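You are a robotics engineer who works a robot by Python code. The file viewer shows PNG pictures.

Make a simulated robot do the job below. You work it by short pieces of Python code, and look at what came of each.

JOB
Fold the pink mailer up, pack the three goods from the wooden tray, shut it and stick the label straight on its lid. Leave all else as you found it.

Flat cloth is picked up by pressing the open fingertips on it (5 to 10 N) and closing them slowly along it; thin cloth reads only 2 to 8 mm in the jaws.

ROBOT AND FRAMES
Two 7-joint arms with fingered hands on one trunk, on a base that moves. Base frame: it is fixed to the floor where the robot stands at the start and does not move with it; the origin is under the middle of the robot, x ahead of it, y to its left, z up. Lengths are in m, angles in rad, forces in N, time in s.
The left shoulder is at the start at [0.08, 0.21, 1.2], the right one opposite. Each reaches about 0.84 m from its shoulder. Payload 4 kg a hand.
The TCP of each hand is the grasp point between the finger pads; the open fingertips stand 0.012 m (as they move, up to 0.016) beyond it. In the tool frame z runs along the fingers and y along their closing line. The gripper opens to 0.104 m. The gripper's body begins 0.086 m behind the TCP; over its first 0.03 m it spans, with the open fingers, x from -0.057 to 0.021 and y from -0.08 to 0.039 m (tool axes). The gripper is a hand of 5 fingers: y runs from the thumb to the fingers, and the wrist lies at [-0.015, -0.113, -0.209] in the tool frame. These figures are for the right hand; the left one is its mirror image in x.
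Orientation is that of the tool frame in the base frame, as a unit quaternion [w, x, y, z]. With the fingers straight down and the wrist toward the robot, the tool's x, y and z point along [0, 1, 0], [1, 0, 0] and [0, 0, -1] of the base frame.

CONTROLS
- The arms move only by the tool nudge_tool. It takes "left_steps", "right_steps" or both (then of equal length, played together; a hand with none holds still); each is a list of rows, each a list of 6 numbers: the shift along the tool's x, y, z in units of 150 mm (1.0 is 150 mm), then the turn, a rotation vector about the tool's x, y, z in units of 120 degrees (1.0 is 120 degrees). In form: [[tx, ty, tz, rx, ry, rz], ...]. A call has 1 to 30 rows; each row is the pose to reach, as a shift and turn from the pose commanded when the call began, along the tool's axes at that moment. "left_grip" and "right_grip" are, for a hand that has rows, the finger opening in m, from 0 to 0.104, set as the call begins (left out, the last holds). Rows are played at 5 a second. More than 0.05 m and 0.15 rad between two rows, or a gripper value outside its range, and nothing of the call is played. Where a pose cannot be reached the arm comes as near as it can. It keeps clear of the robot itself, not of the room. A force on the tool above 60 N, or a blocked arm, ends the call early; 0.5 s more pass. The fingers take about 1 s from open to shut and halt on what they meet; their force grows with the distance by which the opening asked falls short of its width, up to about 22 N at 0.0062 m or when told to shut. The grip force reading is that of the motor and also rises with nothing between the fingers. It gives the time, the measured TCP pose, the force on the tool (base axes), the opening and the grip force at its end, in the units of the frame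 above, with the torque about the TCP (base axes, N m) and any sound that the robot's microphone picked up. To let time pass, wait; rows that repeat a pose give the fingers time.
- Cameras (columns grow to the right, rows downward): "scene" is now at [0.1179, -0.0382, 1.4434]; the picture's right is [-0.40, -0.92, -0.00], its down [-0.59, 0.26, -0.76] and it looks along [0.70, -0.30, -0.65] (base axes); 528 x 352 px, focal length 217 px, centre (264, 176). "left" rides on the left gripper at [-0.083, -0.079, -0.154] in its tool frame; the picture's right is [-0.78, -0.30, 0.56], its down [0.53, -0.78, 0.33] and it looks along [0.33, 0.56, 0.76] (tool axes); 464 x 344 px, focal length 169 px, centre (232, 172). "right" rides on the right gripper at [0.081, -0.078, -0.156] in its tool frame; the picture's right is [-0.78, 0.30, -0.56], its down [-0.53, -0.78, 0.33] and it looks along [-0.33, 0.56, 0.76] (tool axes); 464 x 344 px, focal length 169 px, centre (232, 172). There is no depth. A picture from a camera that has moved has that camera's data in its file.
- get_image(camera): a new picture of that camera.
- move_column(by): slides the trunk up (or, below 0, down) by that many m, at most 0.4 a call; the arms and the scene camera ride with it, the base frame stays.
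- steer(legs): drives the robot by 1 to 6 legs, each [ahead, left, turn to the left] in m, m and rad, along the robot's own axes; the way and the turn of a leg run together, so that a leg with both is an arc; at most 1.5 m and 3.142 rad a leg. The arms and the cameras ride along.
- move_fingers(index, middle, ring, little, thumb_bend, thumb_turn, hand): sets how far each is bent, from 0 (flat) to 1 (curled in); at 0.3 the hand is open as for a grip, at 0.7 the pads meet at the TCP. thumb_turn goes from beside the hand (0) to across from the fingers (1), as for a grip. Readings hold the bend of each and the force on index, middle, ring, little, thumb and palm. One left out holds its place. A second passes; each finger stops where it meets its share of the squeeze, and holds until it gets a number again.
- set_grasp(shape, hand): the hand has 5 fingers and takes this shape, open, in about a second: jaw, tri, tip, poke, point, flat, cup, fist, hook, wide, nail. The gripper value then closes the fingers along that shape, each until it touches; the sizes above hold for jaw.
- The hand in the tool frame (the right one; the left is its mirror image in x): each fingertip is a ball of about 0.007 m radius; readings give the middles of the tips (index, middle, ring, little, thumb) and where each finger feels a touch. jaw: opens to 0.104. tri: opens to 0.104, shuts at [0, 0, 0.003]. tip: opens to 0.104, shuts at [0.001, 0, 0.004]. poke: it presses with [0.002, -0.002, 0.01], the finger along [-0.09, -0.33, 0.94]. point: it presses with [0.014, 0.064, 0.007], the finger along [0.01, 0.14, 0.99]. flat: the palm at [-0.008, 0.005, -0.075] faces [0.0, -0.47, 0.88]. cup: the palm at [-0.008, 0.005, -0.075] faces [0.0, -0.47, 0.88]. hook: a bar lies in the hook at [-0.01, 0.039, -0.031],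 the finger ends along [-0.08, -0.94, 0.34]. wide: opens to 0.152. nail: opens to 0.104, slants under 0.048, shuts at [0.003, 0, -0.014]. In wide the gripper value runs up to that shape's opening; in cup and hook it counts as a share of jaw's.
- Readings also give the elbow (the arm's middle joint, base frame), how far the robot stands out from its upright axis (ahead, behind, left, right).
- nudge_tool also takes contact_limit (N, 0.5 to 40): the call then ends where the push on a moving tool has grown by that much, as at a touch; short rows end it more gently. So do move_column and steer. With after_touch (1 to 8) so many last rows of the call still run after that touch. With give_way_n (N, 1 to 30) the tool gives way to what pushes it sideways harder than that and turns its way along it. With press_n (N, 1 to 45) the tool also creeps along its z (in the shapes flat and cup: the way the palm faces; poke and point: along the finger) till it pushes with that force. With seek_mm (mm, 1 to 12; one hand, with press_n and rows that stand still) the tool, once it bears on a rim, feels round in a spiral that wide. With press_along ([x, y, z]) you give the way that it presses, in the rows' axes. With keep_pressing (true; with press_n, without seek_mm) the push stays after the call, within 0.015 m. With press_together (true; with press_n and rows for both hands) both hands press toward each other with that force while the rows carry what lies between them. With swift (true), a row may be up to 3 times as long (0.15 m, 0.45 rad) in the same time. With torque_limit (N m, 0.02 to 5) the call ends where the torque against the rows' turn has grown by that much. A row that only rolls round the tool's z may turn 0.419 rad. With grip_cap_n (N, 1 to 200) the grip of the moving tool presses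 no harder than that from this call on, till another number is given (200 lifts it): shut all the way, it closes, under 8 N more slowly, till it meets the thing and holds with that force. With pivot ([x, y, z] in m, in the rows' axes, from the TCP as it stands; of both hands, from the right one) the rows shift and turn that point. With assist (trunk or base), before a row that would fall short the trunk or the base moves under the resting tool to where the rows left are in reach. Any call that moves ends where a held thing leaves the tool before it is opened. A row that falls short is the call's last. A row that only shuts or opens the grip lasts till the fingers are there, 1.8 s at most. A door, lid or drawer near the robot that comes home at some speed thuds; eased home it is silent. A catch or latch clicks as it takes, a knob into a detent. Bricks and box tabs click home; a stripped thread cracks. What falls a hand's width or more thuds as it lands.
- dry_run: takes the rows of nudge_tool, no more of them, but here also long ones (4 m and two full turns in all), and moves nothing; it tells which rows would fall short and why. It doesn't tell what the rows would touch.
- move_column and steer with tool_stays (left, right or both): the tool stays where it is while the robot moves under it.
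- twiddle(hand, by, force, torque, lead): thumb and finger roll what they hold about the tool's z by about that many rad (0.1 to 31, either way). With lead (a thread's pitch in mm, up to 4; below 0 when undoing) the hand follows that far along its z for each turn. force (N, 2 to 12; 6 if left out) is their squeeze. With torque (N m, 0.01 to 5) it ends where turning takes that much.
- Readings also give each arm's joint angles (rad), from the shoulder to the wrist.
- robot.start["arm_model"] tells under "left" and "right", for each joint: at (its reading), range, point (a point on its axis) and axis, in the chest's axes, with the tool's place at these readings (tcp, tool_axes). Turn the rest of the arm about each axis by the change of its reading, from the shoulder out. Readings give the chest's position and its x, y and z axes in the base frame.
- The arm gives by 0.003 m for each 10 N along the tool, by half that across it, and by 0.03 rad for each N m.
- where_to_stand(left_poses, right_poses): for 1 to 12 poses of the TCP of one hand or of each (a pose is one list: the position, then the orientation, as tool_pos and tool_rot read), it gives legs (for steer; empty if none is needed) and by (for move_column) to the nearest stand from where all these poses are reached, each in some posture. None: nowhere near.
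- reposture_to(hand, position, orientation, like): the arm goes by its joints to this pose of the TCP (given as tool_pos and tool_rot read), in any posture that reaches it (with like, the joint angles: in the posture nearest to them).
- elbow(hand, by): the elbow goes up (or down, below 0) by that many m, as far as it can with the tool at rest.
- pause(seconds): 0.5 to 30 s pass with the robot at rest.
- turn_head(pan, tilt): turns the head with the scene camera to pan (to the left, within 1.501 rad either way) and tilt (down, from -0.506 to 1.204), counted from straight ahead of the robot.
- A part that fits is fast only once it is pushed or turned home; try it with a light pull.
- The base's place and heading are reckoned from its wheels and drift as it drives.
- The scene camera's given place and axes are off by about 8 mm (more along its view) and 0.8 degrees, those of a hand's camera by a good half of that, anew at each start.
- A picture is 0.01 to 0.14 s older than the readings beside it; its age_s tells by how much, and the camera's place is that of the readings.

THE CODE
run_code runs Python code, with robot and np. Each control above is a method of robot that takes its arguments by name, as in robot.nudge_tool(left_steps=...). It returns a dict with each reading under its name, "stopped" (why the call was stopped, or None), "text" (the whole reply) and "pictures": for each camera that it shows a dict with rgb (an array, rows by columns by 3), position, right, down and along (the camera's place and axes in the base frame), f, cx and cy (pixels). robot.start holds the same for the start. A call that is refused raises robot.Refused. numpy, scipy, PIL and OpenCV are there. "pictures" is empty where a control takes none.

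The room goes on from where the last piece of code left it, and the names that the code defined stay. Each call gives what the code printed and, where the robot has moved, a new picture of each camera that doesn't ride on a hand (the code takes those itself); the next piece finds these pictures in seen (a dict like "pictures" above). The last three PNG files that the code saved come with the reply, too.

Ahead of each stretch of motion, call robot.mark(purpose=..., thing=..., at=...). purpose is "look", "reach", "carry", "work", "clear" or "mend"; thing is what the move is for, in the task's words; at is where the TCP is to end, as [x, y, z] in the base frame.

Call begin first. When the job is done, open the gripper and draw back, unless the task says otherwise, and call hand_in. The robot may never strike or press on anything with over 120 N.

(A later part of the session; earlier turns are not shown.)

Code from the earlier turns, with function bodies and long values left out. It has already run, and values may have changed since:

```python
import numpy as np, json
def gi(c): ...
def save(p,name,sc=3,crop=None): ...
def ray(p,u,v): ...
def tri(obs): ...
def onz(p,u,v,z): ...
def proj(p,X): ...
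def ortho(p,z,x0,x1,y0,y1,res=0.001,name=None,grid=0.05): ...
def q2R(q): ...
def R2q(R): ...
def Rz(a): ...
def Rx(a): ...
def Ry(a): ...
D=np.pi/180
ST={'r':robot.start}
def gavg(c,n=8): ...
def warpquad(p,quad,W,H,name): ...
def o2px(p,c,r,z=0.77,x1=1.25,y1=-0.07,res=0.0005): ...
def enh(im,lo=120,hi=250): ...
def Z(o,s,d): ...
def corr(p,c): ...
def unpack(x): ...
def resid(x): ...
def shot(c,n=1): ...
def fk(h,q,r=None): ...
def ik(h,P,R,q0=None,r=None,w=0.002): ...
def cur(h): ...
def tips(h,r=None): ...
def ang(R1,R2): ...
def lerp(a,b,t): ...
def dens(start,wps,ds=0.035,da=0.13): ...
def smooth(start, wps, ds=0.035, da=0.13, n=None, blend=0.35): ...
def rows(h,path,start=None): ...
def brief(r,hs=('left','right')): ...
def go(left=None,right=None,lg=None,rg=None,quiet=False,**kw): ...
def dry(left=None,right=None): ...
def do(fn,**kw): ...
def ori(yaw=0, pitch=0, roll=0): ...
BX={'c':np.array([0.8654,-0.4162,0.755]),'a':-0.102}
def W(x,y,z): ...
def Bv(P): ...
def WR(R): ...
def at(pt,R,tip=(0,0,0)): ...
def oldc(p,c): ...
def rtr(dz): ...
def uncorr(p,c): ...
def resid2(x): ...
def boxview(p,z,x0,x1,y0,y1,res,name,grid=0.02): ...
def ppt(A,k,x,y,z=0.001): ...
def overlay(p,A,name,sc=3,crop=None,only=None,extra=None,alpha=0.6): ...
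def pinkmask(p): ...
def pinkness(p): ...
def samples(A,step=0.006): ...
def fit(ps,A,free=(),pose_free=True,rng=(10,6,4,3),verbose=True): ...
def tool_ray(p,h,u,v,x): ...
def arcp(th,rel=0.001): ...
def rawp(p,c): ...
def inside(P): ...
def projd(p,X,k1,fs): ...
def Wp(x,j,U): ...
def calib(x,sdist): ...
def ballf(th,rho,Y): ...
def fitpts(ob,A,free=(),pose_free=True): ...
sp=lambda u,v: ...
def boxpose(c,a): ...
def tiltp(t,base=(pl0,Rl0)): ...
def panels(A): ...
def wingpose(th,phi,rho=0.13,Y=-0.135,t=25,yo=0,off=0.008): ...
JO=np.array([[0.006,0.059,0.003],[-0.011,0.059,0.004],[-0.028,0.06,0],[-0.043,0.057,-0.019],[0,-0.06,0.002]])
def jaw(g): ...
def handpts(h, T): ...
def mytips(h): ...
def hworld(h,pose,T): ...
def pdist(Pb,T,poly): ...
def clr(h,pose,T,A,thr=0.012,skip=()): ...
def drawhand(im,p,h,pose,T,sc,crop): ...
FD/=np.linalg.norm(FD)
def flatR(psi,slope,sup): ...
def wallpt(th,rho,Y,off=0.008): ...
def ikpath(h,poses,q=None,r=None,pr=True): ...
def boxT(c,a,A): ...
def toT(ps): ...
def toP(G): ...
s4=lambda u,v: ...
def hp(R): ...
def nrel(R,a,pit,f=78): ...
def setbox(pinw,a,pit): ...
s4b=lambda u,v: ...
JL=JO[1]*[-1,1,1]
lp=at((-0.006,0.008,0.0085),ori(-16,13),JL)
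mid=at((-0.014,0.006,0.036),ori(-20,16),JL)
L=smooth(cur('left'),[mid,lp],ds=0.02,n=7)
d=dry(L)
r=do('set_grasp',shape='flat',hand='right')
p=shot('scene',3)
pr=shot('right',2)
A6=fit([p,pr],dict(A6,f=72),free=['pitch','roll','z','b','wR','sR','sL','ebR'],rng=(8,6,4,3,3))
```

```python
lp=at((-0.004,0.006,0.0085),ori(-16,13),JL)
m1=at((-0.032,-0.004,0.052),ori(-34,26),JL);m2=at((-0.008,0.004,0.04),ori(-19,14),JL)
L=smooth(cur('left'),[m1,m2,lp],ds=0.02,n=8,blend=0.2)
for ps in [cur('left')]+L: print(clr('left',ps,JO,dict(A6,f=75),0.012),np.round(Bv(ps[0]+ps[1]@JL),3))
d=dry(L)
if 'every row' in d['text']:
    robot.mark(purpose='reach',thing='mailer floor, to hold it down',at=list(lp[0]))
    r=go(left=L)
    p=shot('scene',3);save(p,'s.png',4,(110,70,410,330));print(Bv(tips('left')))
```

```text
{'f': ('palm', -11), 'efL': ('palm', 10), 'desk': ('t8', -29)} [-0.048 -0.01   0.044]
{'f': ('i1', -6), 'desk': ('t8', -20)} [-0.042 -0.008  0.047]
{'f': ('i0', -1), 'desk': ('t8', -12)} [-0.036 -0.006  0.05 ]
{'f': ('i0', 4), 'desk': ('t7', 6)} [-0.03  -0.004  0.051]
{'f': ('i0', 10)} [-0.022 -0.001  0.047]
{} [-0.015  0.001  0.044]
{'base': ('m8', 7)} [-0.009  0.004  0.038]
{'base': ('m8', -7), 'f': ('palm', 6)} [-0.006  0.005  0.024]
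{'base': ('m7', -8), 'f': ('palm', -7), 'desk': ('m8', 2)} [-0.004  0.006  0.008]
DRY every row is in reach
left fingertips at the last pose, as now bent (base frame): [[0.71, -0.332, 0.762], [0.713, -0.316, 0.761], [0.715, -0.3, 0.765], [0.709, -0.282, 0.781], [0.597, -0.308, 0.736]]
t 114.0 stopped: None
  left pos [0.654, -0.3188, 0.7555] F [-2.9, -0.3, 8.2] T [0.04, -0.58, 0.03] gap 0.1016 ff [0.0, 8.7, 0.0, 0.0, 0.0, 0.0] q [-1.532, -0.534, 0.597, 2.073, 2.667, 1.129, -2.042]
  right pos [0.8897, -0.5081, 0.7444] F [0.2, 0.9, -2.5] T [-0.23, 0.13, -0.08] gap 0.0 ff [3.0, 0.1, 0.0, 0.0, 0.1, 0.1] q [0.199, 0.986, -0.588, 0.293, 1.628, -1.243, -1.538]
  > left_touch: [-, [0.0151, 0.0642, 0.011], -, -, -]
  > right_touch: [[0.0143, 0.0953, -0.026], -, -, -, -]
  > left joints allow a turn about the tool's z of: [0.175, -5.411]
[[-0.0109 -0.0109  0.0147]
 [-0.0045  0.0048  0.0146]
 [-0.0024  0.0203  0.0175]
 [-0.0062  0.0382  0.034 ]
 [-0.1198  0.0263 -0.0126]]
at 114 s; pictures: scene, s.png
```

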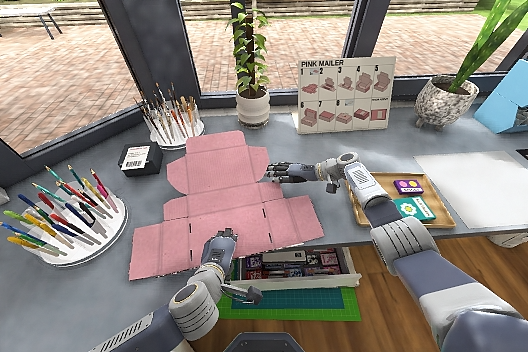

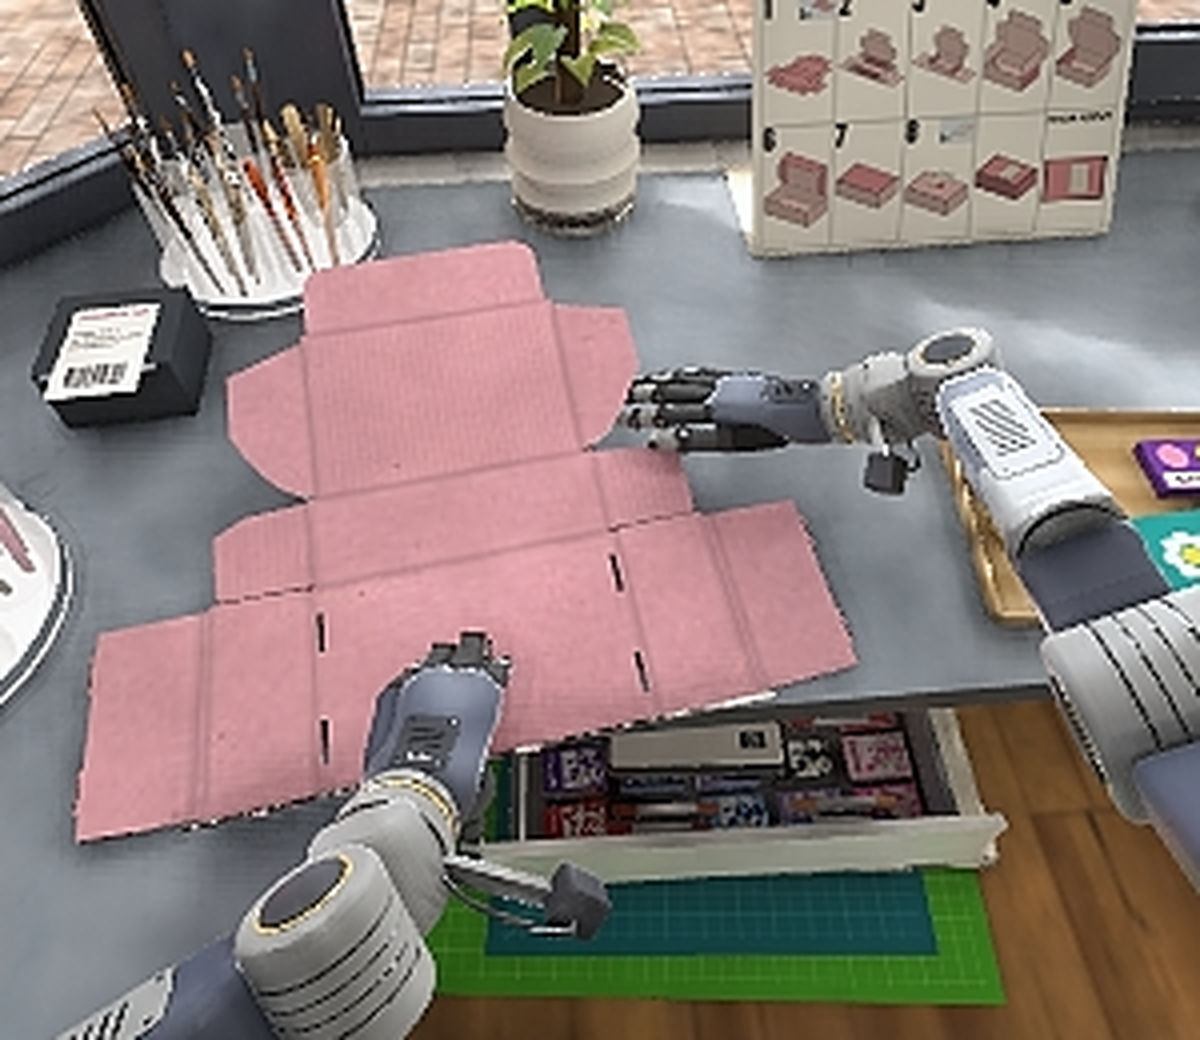

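```python
p=shot('scene',4);pr=shot('right',3);pl=shot('left',3)
s4c=lambda u,v:np.array([110+u/4,70+v/4])
ob=[(p,'iR',(-.0745,-.281),s4c(857,663)),(p,'iR',(.0745,-.281),s4c(793,501)),(p,'iL',(.0745,.281),s4c(100,635)),(p,'iL',(-.0745,.281),s4c(76,842)),(p,'wR',(.284,-.18),s4c(625,310)),(p,'wL',(.284,.18),s4c(227,380)),(p,'ebR',(.0825,-.194),s4c(693,513)),(p,'ebL',(.0825,.194),s4c(215,603)),(p,'l',(.311,-.11),s4c(548,302)),(p,'l',(.311,.11),s4c(304,335))]
A7=fitpts(ob,dict(f=76,pitch=-4,roll=0,z=6,b=12,l=2),free=['pitch','roll','z','b'])
A7=fit([p,pr],A7,free=['pitch','roll','z','b','l','wR','sR','sL'],rng=(4,3,3))
overlay(p,A7,'s.png',4,(110,70,410,330));overlay(pr,A7,'r.png',2);save(p,'z.png',12,(240,140,320,200));print(Bv(tips('right')),ST['r']['right_fingertips'],ST['r']['left_elbow'])
T=panels(A7)['wR'][0];print('tips in wing coords',np.round((Bv(tips('right'))-T[:3,3])@T[:3,:3],4))
```

```text
fitpts [ 0.7292 -0.314   0.7515] 8.55 {'pitch': -5.5, 'roll': -0.2, 'z': 11.2, 'b': 10.4} [ 0.3  0.6 -0.2 -0.2  0.1  0.2 -0.3  0.1 -0.1  0.7 -0.2 -0.9 -0.2 -0.5
  0.7  0.  -0.6 -0.5  0.3  0.6]
fit [ 0.7272 -0.3158  0.7515] 8.91 {'pitch': -7.0, 'roll': 0.1, 'z': 11.3, 'b': 9.9, 'l': 1.8, 'wR': 3.4, 'sR': 1.5, 'sL': 2.5} n [466, 195] med 0.39
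[[ 0.1739 -0.1506  0.046 ]
 [ 0.1992 -0.1514  0.0468]
 [ 0.2116 -0.1714  0.0435]
 [ 0.2191 -0.2035  0.042 ]
 [ 0.1284 -0.1715  0.0651]] [[0.0101, 0.0917, -0.0187], [-0.0109, 0.1058, -0.0186], [-0.0324, 0.097, -0.0235], [-0.056, 0.0772, -0.0354], [0.0402, 0.0575, -0.0469]] [0.3644, -0.011, 0.9002]
tips in wing coords [[ 0.1774 -0.1502 -0.0064]
 [ 0.2016 -0.1506 -0.0138]
 [ 0.2123 -0.1701 -0.0221]
 [ 0.2189 -0.202  -0.0277]
 [ 0.1404 -0.1729  0.0249]]
at 114 s; pictures: s.png, r.png, z.png
```

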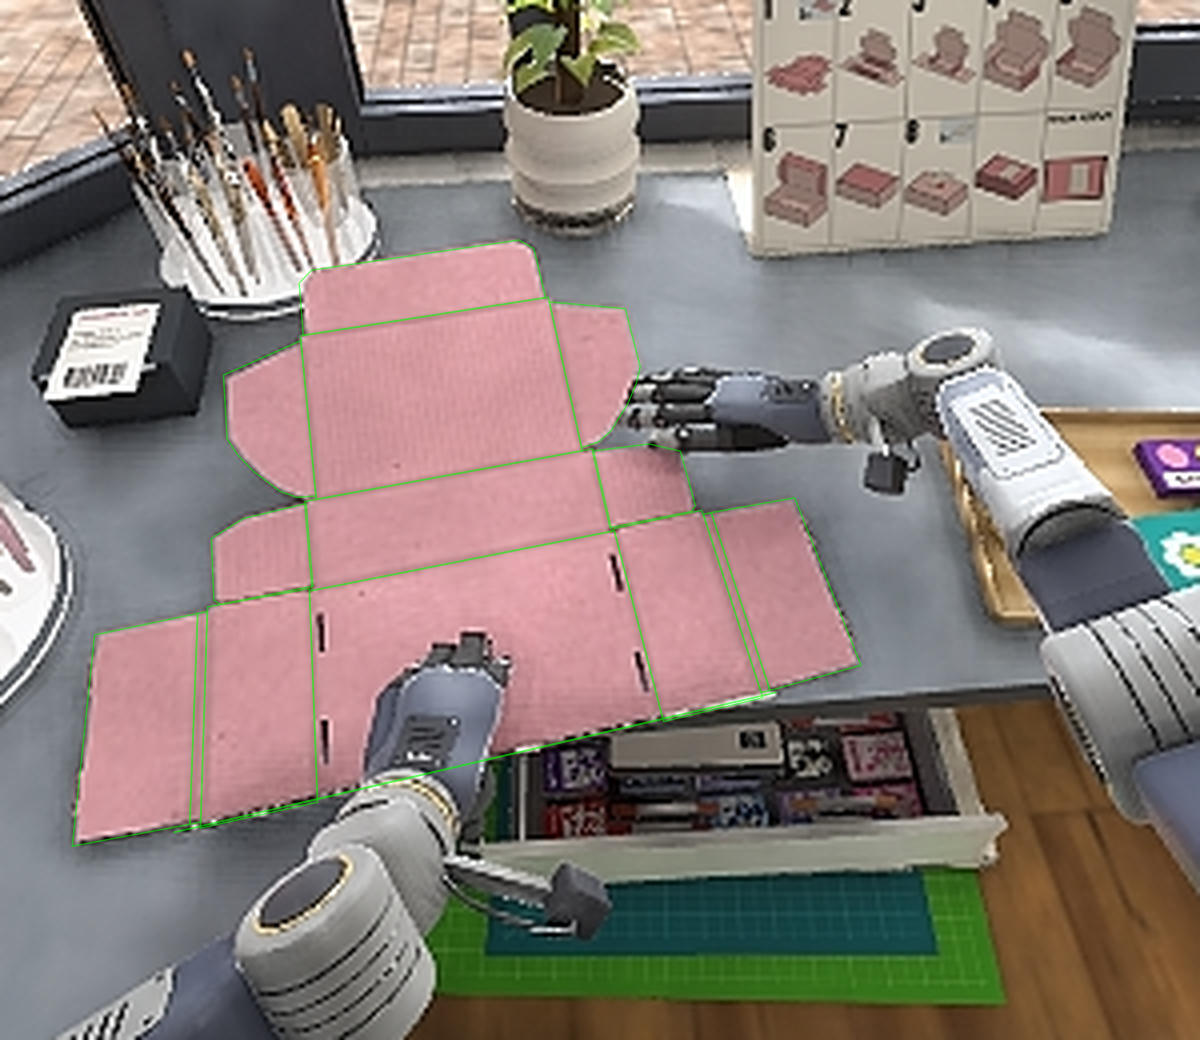

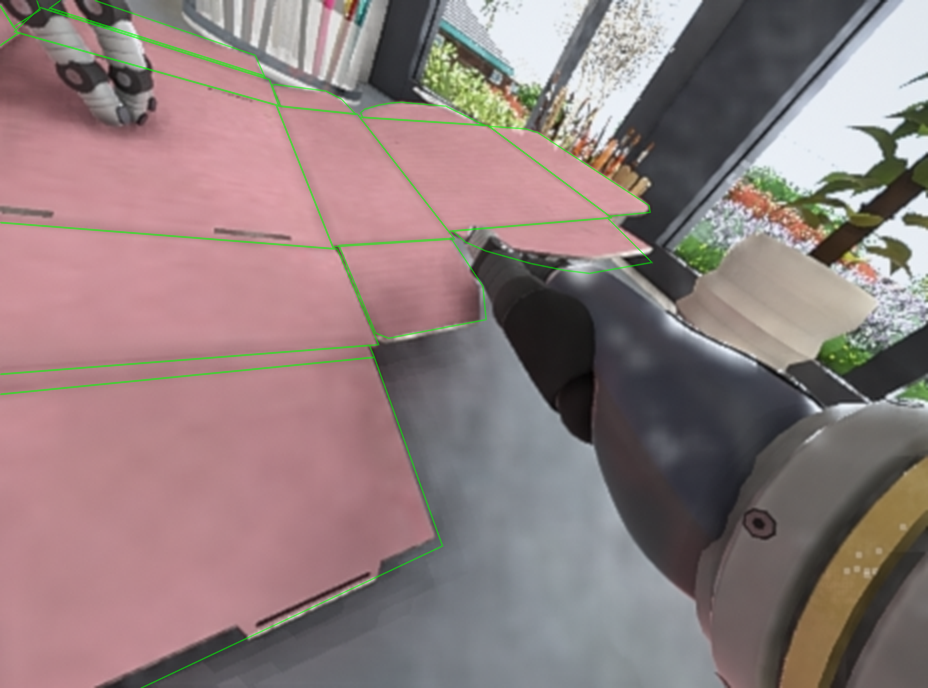

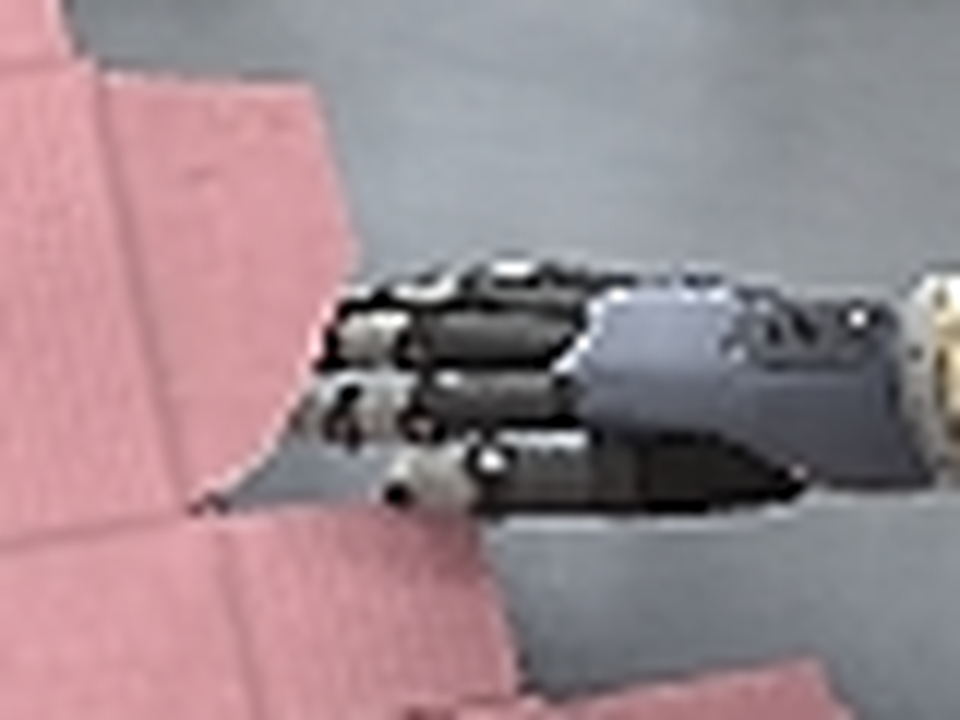

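```python
P0,R0=cur('left')
robot.mark(purpose='work',thing='mailer floor, held down',at=list(P0+[0,0,-0.006]))
r=go(left=[(P0+[0,0,-dz],R0) for dz in(0.004,0.007,0.008)],press_n=22,press_along=list(R0.T@np.array([0,0,-1.])),keep_pressing=True)
p=shot('scene',3);pr=shot('right',2)
A7=fit([p,pr],dict(f=76,b=26,l=2,wR=5),free=['pitch','z','b','l','wR','sR','sL'],rng=(8,6,4,3,3))
overlay(p,A7,'s.png',4,(110,70,410,330));overlay(pr,A7,'r.png',2);print(Bv(tips('left')))
def wingco(A,h='right',k='wR'):
    T=panels(A)[k][0];return np.round((Bv(tips(h))-T[:3,3])@T[:3,:3],4)
print(wingco(A7))
```

```text
t 115.2 stopped: None
  left pos [0.6554, -0.3184, 0.7465] F [-2.6, 2.1, 14.4] T [-0.04, -0.94, 0.18] gap 0.1012 ff [0.6, 13.8, 0.1, 0.1, 0.1, 0.0] q [-1.52, -0.541, 0.564, 2.037, 2.613, 1.094, -1.984]
  right pos [0.8897, -0.5079, 0.7449] F [0.7, 0.9, -3.3] T [-0.19, 0.2, -0.07] gap 0.096 ff [0.0, 2.7, 0.0, 0.0, 0.1, 0.1] q [0.199, 0.988, -0.586, 0.29, 1.63, -1.243, -1.536]
  > left_still pressing with: 22
  > left_touch: [[-0.0056, 0.0573, 0.0077], [0.0098, 0.0666, 0.0101], -, -, -]
  > right_touch: [-, [-0.0075, 0.1086, -0.0226], -, -, -]
  > left joints allow a turn about the tool's z of: [0.349, -5.411]
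fit [ 0.7297 -0.3116  0.7515] 10.24 {'pitch': -2.5, 'z': -0.9, 'b': 13.3, 'l': 2.1, 'wR': 25.1, 'sR': 4.6, 'sL': 3.0} n [396, 217] med 0.35
[[-0.0213 -0.0182  0.0084]
 [-0.0133 -0.0019  0.0084]
 [-0.0122  0.0134  0.0097]
 [-0.0155  0.0316  0.026 ]
 [-0.1285  0.025  -0.0228]]
[[ 0.1804 -0.1632  0.0046]
 [ 0.2005 -0.1599 -0.0119]
 [ 0.2111 -0.1748 -0.0255]
 [ 0.2169 -0.2026 -0.0424]
 [ 0.1388 -0.1925  0.0173]]
at 115 s; pictures: scene, s.png, r.png
```

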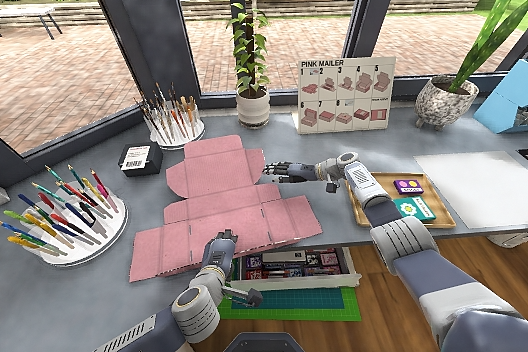

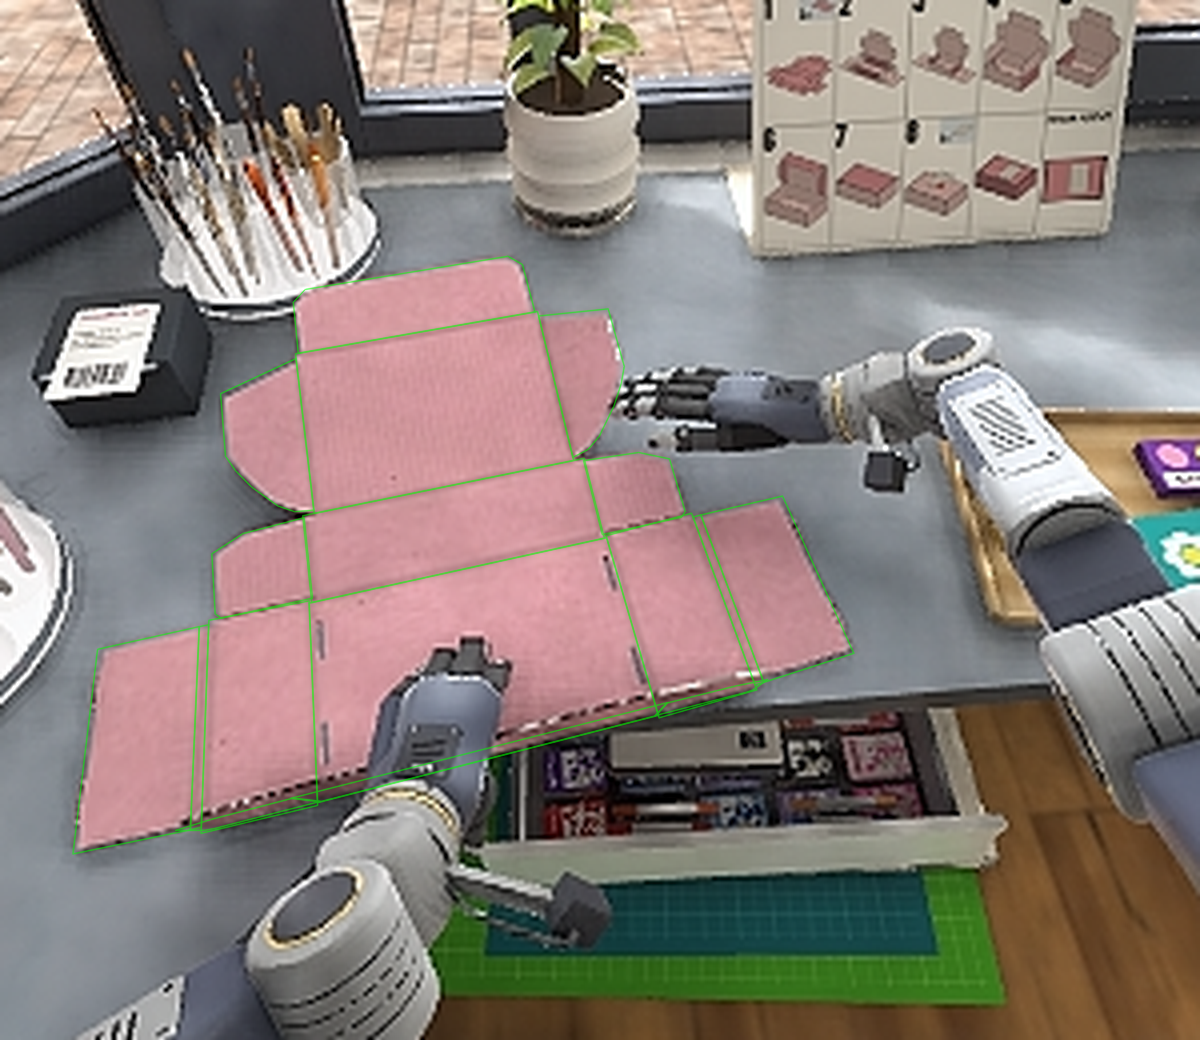

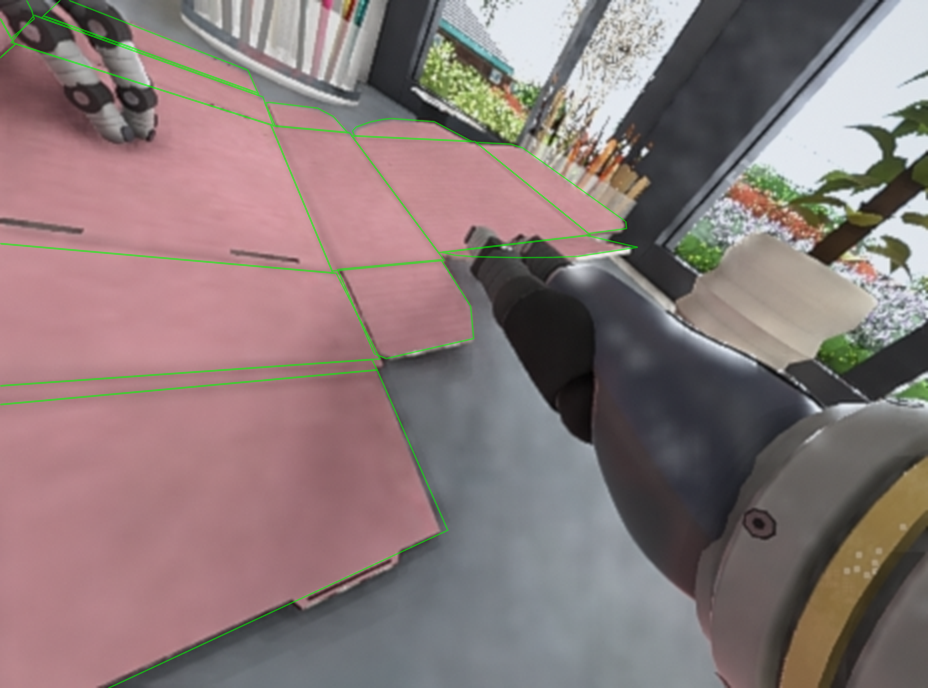

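```python
robot.mark(purpose='reach',thing='underside of the mailer lid',at=list(cur('right')[0]+[0.0,0.07,-0.01]))
r=do('move_fingers',hand='right',index=0.075)
print(r['right_fingertips'],r['right_bend'])
p=shot('scene',3);pr=shot('right',2)
A7=fit([p,pr],dict(A7,pitch=0,z=0,b=16,f=82),free=['b','l','wR','sR','sL'],rng=(6,4,3,3))
overlay(p,A7,'s.png',4,(110,70,410,330));overlay(pr,A7,'r.png',2);print(Bv(tips('right')));print(wingco(A7))
TR=mytips('right');MT=TR[1].copy();t0=Bv(tips('right'))[1]
c0=cur('right');f=Rz(-BX['a'])@c0[1]@FD;print('psi',np.degrees(np.arctan2(f[1],f[0])),'slope',-np.degrees(np.arcsin(f[2])))
for pt,psi,sl,su in[(t0+[0.002,0.01,-0.006],57,9,6),((0.203,-0.13,0.028),58,14,2),((0.207,-0.11,0.025),59,16,0),((0.208,-0.085,0.027),60,14,0)]:
    ps=at(pt,flatR(psi,sl,su),MT);q,e,J=ik('right',*ps);print(np.round(q,2),round(e,4),clr('right',ps,TR,A7,0.02))
```

```text
t 116.5 stopped: None
  left pos [0.6567, -0.3178, 0.7458] F [-0.5, 3.9, 21.4] T [-0.09, -1.3, 0.24] gap 0.1027 ff [3.8, 16.6, 0.0, 0.0, 0.0, 0.7] q [-1.515, -0.545, 0.548, 2.028, 2.583, 1.084, -1.96]
  right pos [0.8899, -0.5082, 0.7447] F [0.4, -0.6, -2.6] T [-0.19, 0.2, -0.08] gap 0.039 ff [0.0, 2.7, 0.0, 0.0, 0.1, 0.0] q [0.197, 0.988, -0.586, 0.288, 1.63, -1.244, -1.538]
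  > left_mean force: [-1.8, 3.39, 19.6]
  > left_still pressing with: 22
  > left_touch: [[-0.006, 0.0558, 0.0079], [0.01, 0.0651, 0.0105], -, -, -]
  > right_mean force: [0.39, -0.75, -2.7]
  > right_touch: [-, [-0.0073, 0.1101, -0.025], -, -, -]
[[0.0108, 0.0901, -0.0178], [-0.011, 0.1052, -0.0189], [-0.0324, 0.097, -0.0235], [-0.056, 0.0772, -0.0354], [0.0402, 0.0575, -0.0469]] [0.05, 0.01, 0.0, 0.0, 0.7, 0.0]
fit [ 0.7291 -0.3116  0.7515] 10.31 {'b': 18.8, 'l': -1.1, 'wR': 26.6, 'sR': 4.8, 'sL': 3.0} n [363, 206] med 0.43
[[ 0.1665 -0.1592  0.045 ]
 [ 0.1929 -0.1609  0.0471]
 [ 0.205  -0.1806  0.0438]
 [ 0.2117 -0.2129  0.0423]
 [ 0.1219 -0.1785  0.0654]]
[[ 0.1758 -0.1604 -0.0075]
 [ 0.2015 -0.1593 -0.0137]
 [ 0.2121 -0.1738 -0.0286]
 [ 0.2179 -0.2012 -0.0462]
 [ 0.1395 -0.1925  0.0133]]
psi 56.629821511374985 slope 5.643598769562281
[ 0.2   0.96 -0.63  0.39  1.57 -1.17 -1.52] 0.0 {'ebR': ('i7', 16), 'wR': ('i8', 3)}
[ 0.15  0.99 -0.68  0.39  1.51 -1.11 -1.5 ] 0.0 {'b': ('i7', 19), 'l': ('i8', 12), 'ebR': ('i5', 12), 'wR': ('i6', 3), 'desk': ('i8', 18)}
[ 0.11  1.   -0.7   0.4   1.48 -1.08 -1.48] 0.0 {'b': ('i6', 14), 'l': ('i7', 1), 'ebR': ('t8', 13), 'wR': ('i5', -5), 'desk': ('i8', 14)}
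[ 0.06  0.99 -0.68  0.38  1.51 -1.06 -1.51] 0.0 {'b': ('i4', 11), 'l': ('i6', -7), 'ebR': ('i4', 13), 'wR': ('m2', -10), 'desk': ('i8', 16)}
at 117 s; pictures: scene, s.png, r.png
```

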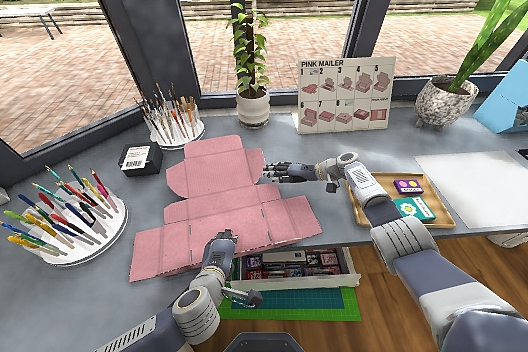

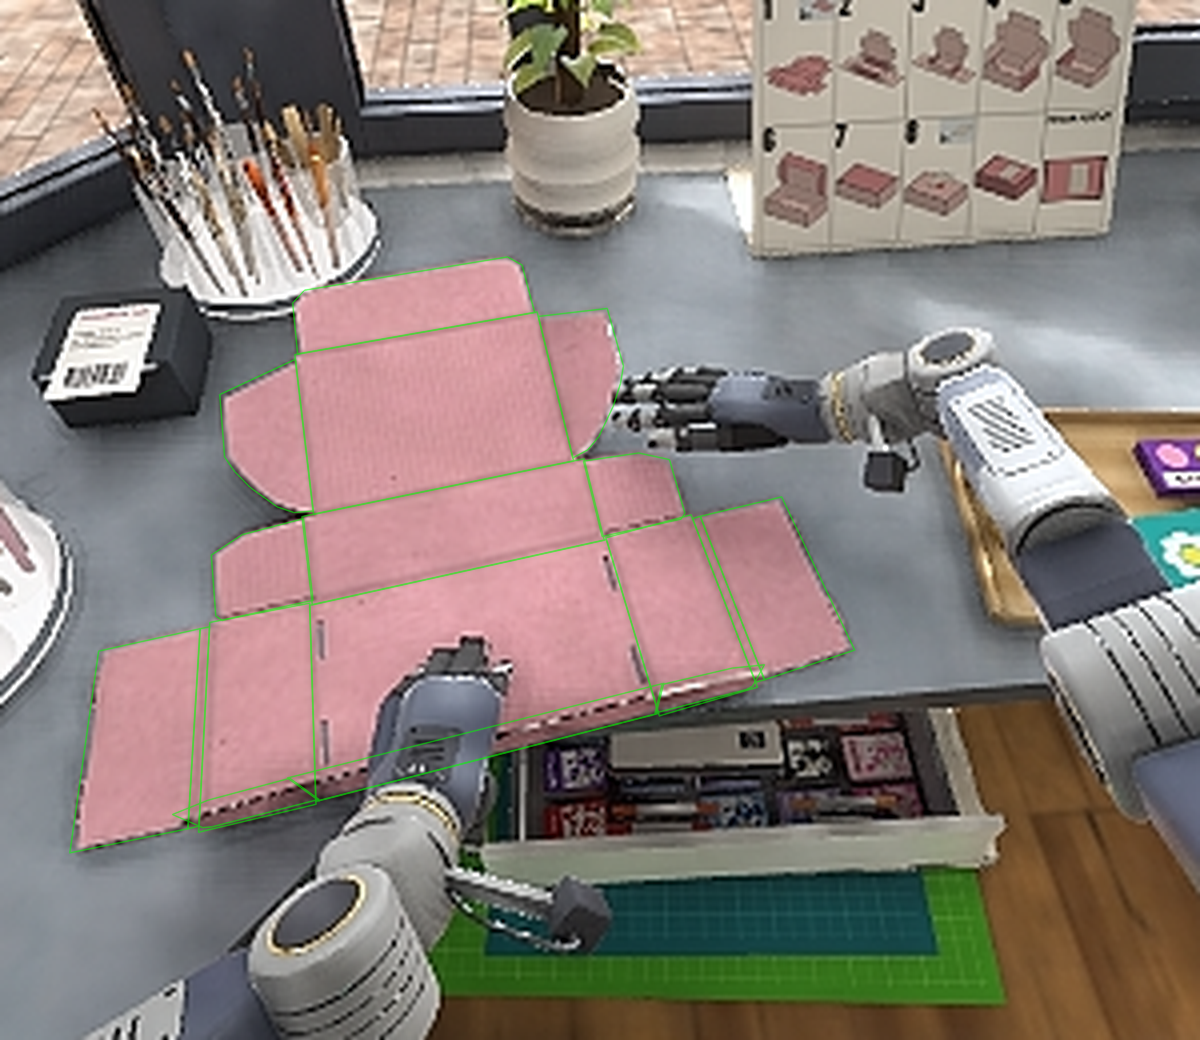

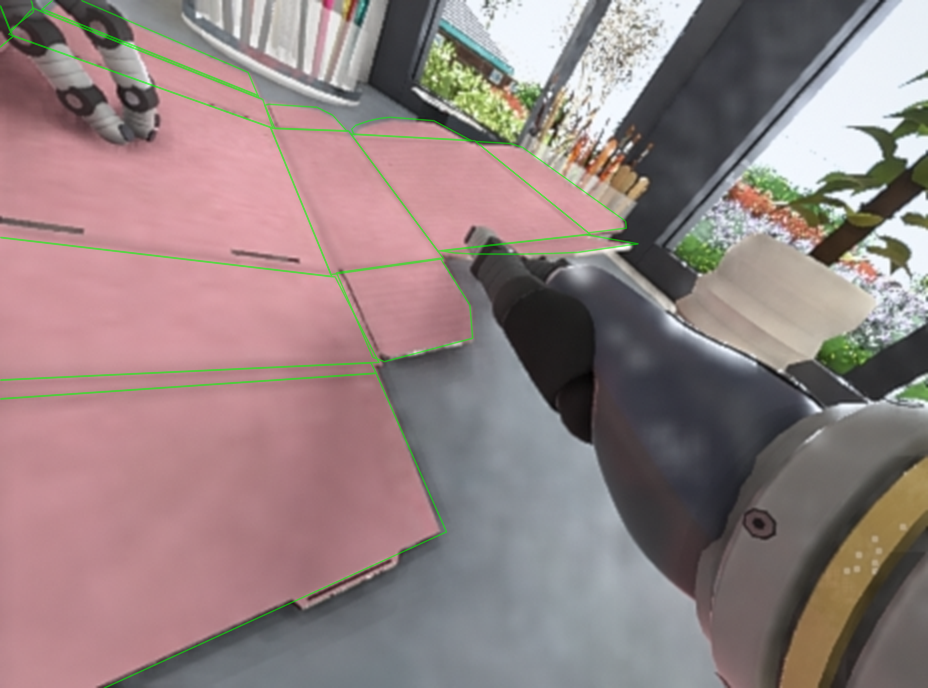

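```python
wp=[at(t0+[0.002,0.005,-0.004],flatR(57,8,-2),MT),at((0.199,-0.144,0.035),flatR(57.5,11,-9),MT),at((0.204,-0.125,0.028),flatR(58,14,-10),MT),at((0.208,-0.105,0.026),flatR(59,15,-8),MT),at((0.209,-0.082,0.029),flatR(60,14,-5),MT)]
for ps in wp:
    q,e,J=ik('right',*ps);print(np.round(q,2),round(e,4),clr('right',ps,TR,dict(A7,b=13),0.02))
Rp=dens(c0,wp,ds=0.016);print(len(Rp))
d=dry(None,Rp)
if 'every row' in d['text']:
    r=go(right=Rp)
    p=shot('scene',3);pr=shot('right',2)
    A7=fit([p,pr],A7,free=['b','l','wR','sR','sL'],rng=(8,6,4,3,3))
    overlay(p,A7,'s.png',4,(110,70,410,330));overlay(pr,A7,'r.png',2);print(Bv(tips('right')));print(wingco(A7,k='l'))
```

```text
[ 0.23  0.92 -0.63  0.46  1.55 -1.12 -1.63] 0.0 {'ebR': ('i8', 20), 'wR': ('m8', -3)}
[ 0.22  0.91 -0.66  0.52  1.5  -1.05 -1.66] 0.0 {'ebR': ('i6', 15), 'wR': ('m7', -2), 'desk': ('i8', 20)}
[ 0.18  0.92 -0.69  0.53  1.46 -1.01 -1.61] 0.0 {'b': ('i7', 17), 'l': ('m8', 5), 'ebR': ('t8', 13), 'wR': ('m5', -6), 'desk': ('i8', 13)}
[ 0.13  0.95 -0.7   0.48  1.46 -1.01 -1.57] 0.0 {'b': ('t8', 13), 'l': ('m8', -4), 'ebR': ('t8', 13), 'wR': ('r4', -10), 'desk': ('i8', 12)}
[ 0.08  0.97 -0.69  0.44  1.49 -1.02 -1.54] 0.0 {'b': ('i5', 16), 'l': ('r8', -8), 'ebR': ('i4', 19), 'wR': ('l4', -7), 'desk': ('i8', 16)}
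10
DRY every row is in reach
right fingertips at the last pose, as now bent (base frame): [[0.925, -0.362, 0.774], [0.949, -0.355, 0.782], [0.966, -0.37, 0.786], [0.98, -0.399, 0.795], [0.883, -0.389, 0.792]]
t 119.0 stopped: None
  left pos [0.6565, -0.3162, 0.7496] F [-1.9, 6.3, 24.8] T [-0.05, -1.44, 0.37] gap 0.1013 ff [0.0, 24.5, 0.1, 0.0, 0.0, 0.0] q [-1.513, -0.543, 0.55, 2.035, 2.576, 1.091, -1.962]
  right pos [0.9142, -0.45, 0.7368] F [4.6, -5.1, -3.0] T [0.03, 0.24, -0.32] gap 0.0394 ff [4.0, 2.5, 0.0, 0.1, 0.0, 0.1] q [0.093, 0.949, -0.661, 0.478, 1.454, -1.021, -1.527]
  > left_still pressing with: 22
  > left_touch: [-, [0.0085, 0.0567, 0.0122], -, -, -]
  > right_touch: [[0.0146, 0.0781, -0.0388], [-0.007, 0.0994, -0.0382], -, -, -]
  > right joints allow a turn about the tool's z of: [2.793, -0.175]
fit [ 0.7211 -0.3081  0.7515] 18.65 {'b': 20.2, 'l': -2.3, 'wR': -22.9, 'sR': 5.0, 'sL': 1.6} n [353, 106] med 0.52
[[ 0.1777 -0.1234  0.0239]
 [ 0.2042 -0.1236  0.032 ]
 [ 0.214  -0.1439  0.0347]
 [ 0.2185 -0.1755  0.0434]
 [ 0.1289 -0.1337  0.0413]]
[[ 0.1801 -0.1234 -0.0106]
 [ 0.2077 -0.1236 -0.0111]
 [ 0.2179 -0.1439 -0.0114]
 [ 0.2248 -0.1755 -0.0046]
 [ 0.139  -0.1337  0.021 ]]
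at 119 s; pictures: scene, s.png, r.png
```

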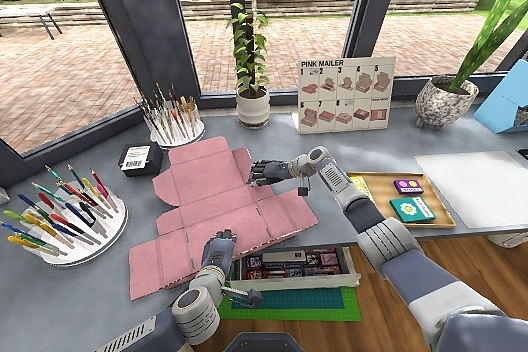

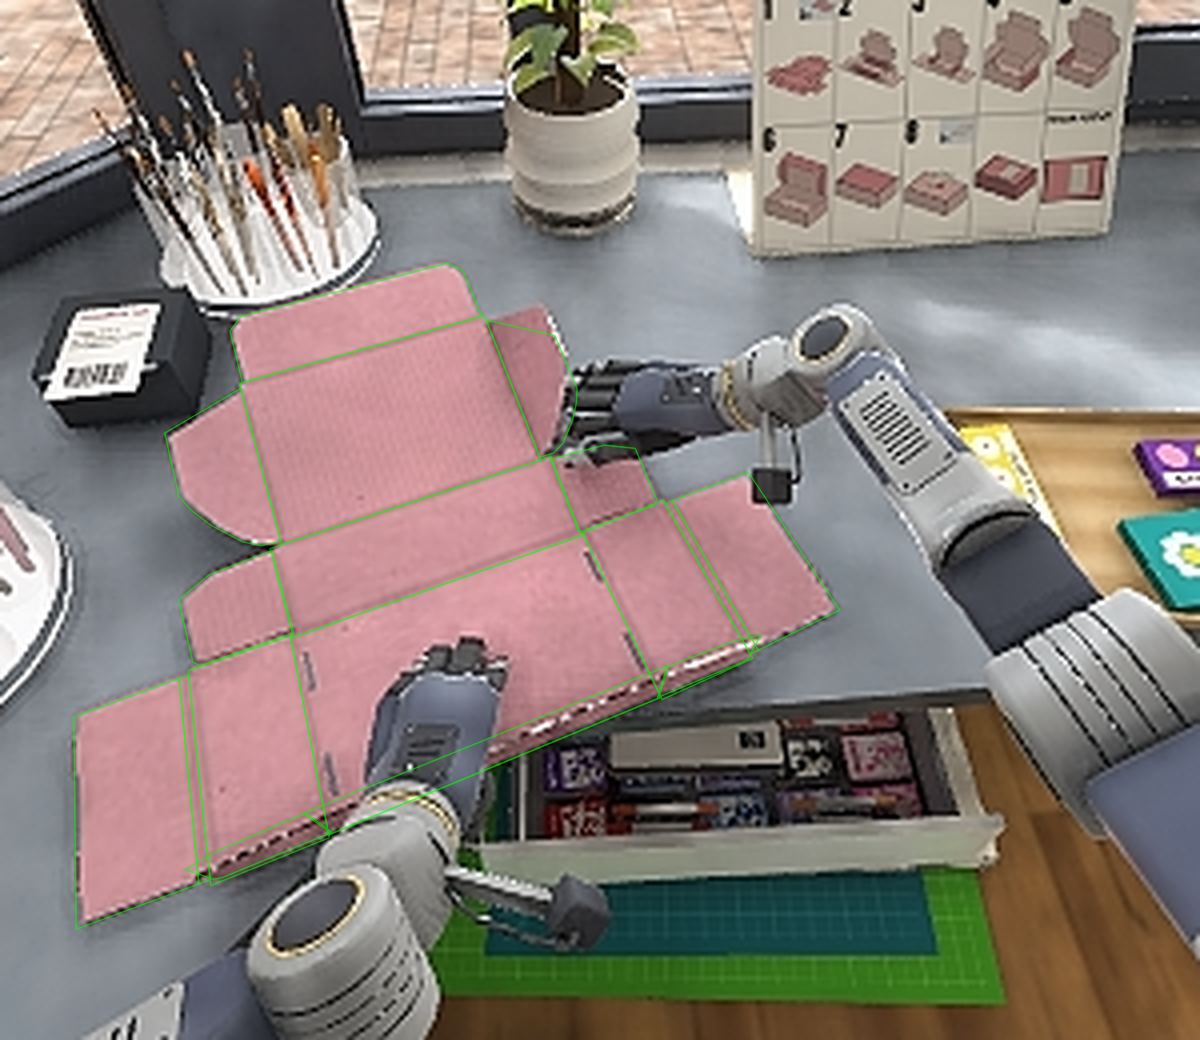

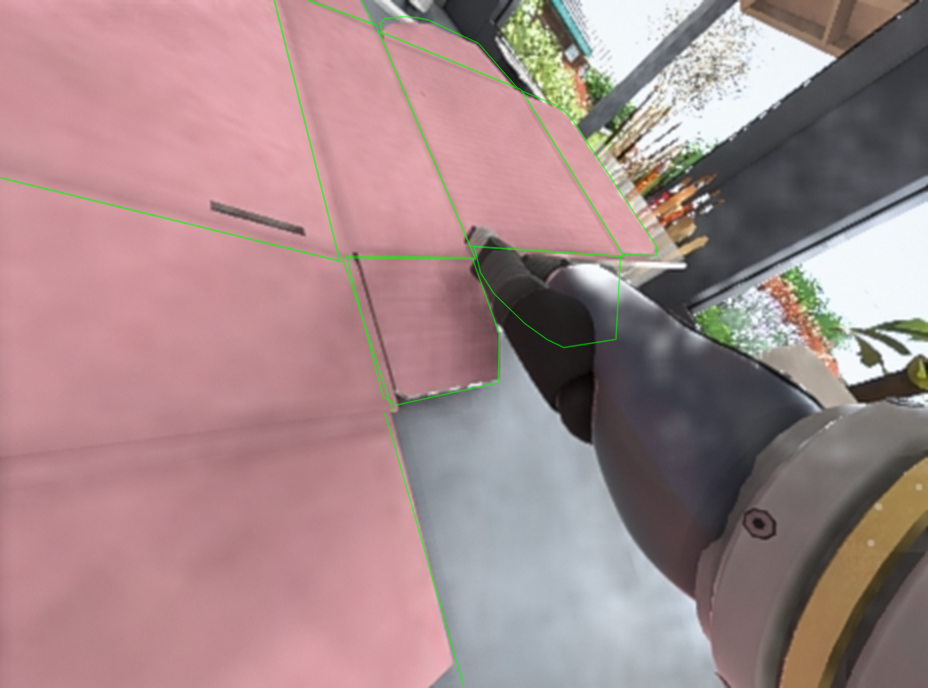

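```python
p=shot('scene',4);pr=shot('right',3)
A7=fit([p,pr],dict(A7,wR=38,f=80),free=['b','l','wR','sR','sL'],rng=(4,3,3))
overlay(p,A7,'s.png',4,(110,70,410,330));overlay(pr,A7,'r.png',2);print(Bv(tips('right')));print(wingco(A7,k='l'),wingco(A7))
print('left tips',Bv(tips('left')))
for b in(110,120,125,130,135): print(b,clr('left',cur('left'),mytips('left'),{'f':78,'b':b,'l':3},0.02,skip=('base','f')))
TR=mytips('right');IT=TR[0].copy();print(TR)
c0=cur('right');f=Rz(-BX['a'])@c0[1]@FD;print('psi',np.degrees(np.arctan2(f[1],f[0])),'slope',-np.degrees(np.arcsin(f[2])))
st=[(26,0.104,-0.125,52,9,-5),(35,0.106,-0.124,55,4,-5),(50,0.109,-0.121,60,0,-5),(70,0.112,-0.116,69,3,-6),(90,0.114,-0.108,78,10,-12),(110,0.114,-0.103,80,15,-25),(133,0.114,-0.10,78,20,-42)]
q=None;PS=[]
for th,rho,Y,psi,sl,su in st:
    ps=at(wallpt(th,rho,Y,0.009),flatR(psi,sl,su),IT);PS.append(ps)
    q,e,J=ik('right',*ps,q)
    Ax={'f':78,'b':th,'wR':28};T=panels(Ax)['wR'][0];tw=(Bv(ps[0]+TR@ps[1].T)-T[:3,3])@T[:3,:3]
    print(th,np.round(q,2),round(e,4),clr('right',ps,TR,Ax,0.01),'thumb',np.round(tw[4],3))
```

```text
fit [ 0.7212 -0.309   0.7515] 18.73 {'b': 17.4, 'l': 1.4, 'wR': 46.7, 'sR': 4.6, 'sL': 2.3} n [366, 146] med 0.57
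[[ 0.1777 -0.1227  0.0239]
 [ 0.2042 -0.1229  0.032 ]
 [ 0.2139 -0.1433  0.0347]
 [ 0.2184 -0.1749  0.0434]
 [ 0.1289 -0.1329  0.0413]]
[[ 0.1799 -0.1227 -0.0072]
 [ 0.2075 -0.1229 -0.0082]
 [ 0.2176 -0.1433 -0.0087]
 [ 0.2247 -0.1749 -0.002 ]
 [ 0.1393 -0.1329  0.0249]] [[ 0.1799 -0.1135 -0.0121]
 [ 0.2075 -0.113  -0.0129]
 [ 0.2176 -0.1266 -0.0281]
 [ 0.2247 -0.1531 -0.0464]
 [ 0.1393 -0.1439  0.0025]]
left tips [[-0.0172 -0.0166  0.0103]
 [-0.0098 -0.0002  0.0097]
 [-0.0015  0.0123  0.0142]
 [-0.0013  0.0304  0.0309]
 [-0.1143  0.0397 -0.021 ]]
110 {'desk': ('m8', 3)}
120 {'desk': ('m8', 3)}
125 {'desk': ('m8', 3)}
130 {'desk': ('m8', 3)}
135 {'l': ('palm', 16), 'desk': ('m8', 3)}
[[ 0.0096  0.0894 -0.018 ]
 [-0.012   0.1065 -0.02  ]
 [-0.0324  0.097  -0.0235]
 [-0.056   0.0772 -0.0354]
 [ 0.0402  0.0575 -0.0469]]
psi 50.85991268659619 slope 13.68909114483946
26 [ 0.08  0.97 -0.6   0.4   1.53 -1.06 -1.65] 0.0 {'l': ('i8', 7), 'wR': ('i5', -2)} thumb [ 0.145 -0.146  0.012]
35 [ 0.07  1.   -0.53  0.29  1.61 -1.13 -1.8 ] 0.0 {'l': ('i8', 7), 'wR': ('i5', -2)} thumb [ 0.151 -0.15   0.013]
50 [ 0.06  1.04 -0.5   0.22  1.66 -1.25 -1.89] 0.0 {'l': ('i8', 4), 'wR': ('i5', -2)} thumb [ 0.163 -0.153  0.016]
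70 [ 0.09  1.08 -0.56  0.3   1.61 -1.39 -1.86] 0.0 {'l': ('i8', 2), 'wR': ('i6', 1)} thumb [ 0.185 -0.156  0.018]
90 [ 0.16  1.05 -0.64  0.55  1.52 -1.48 -1.82] 0.0 {'l': ('i7', 0), 'wR': ('t6', -4)} thumb [ 0.204 -0.152  0.015]
110 [ 0.3   0.89 -0.7   0.96  1.42 -1.45 -1.85] 0.0 {'l': ('i7', 0), 'wR': ('t6', -9)} thumb [ 0.213 -0.147  0.011]
133 [ 0.47  0.67 -0.75  1.33  1.27 -1.39 -1.99] 0.0 {'l': ('i8', 1), 'wR': ('t7', -6)} thumb [ 0.221 -0.142  0.005]
at 119 s; pictures: s.png, r.png
```

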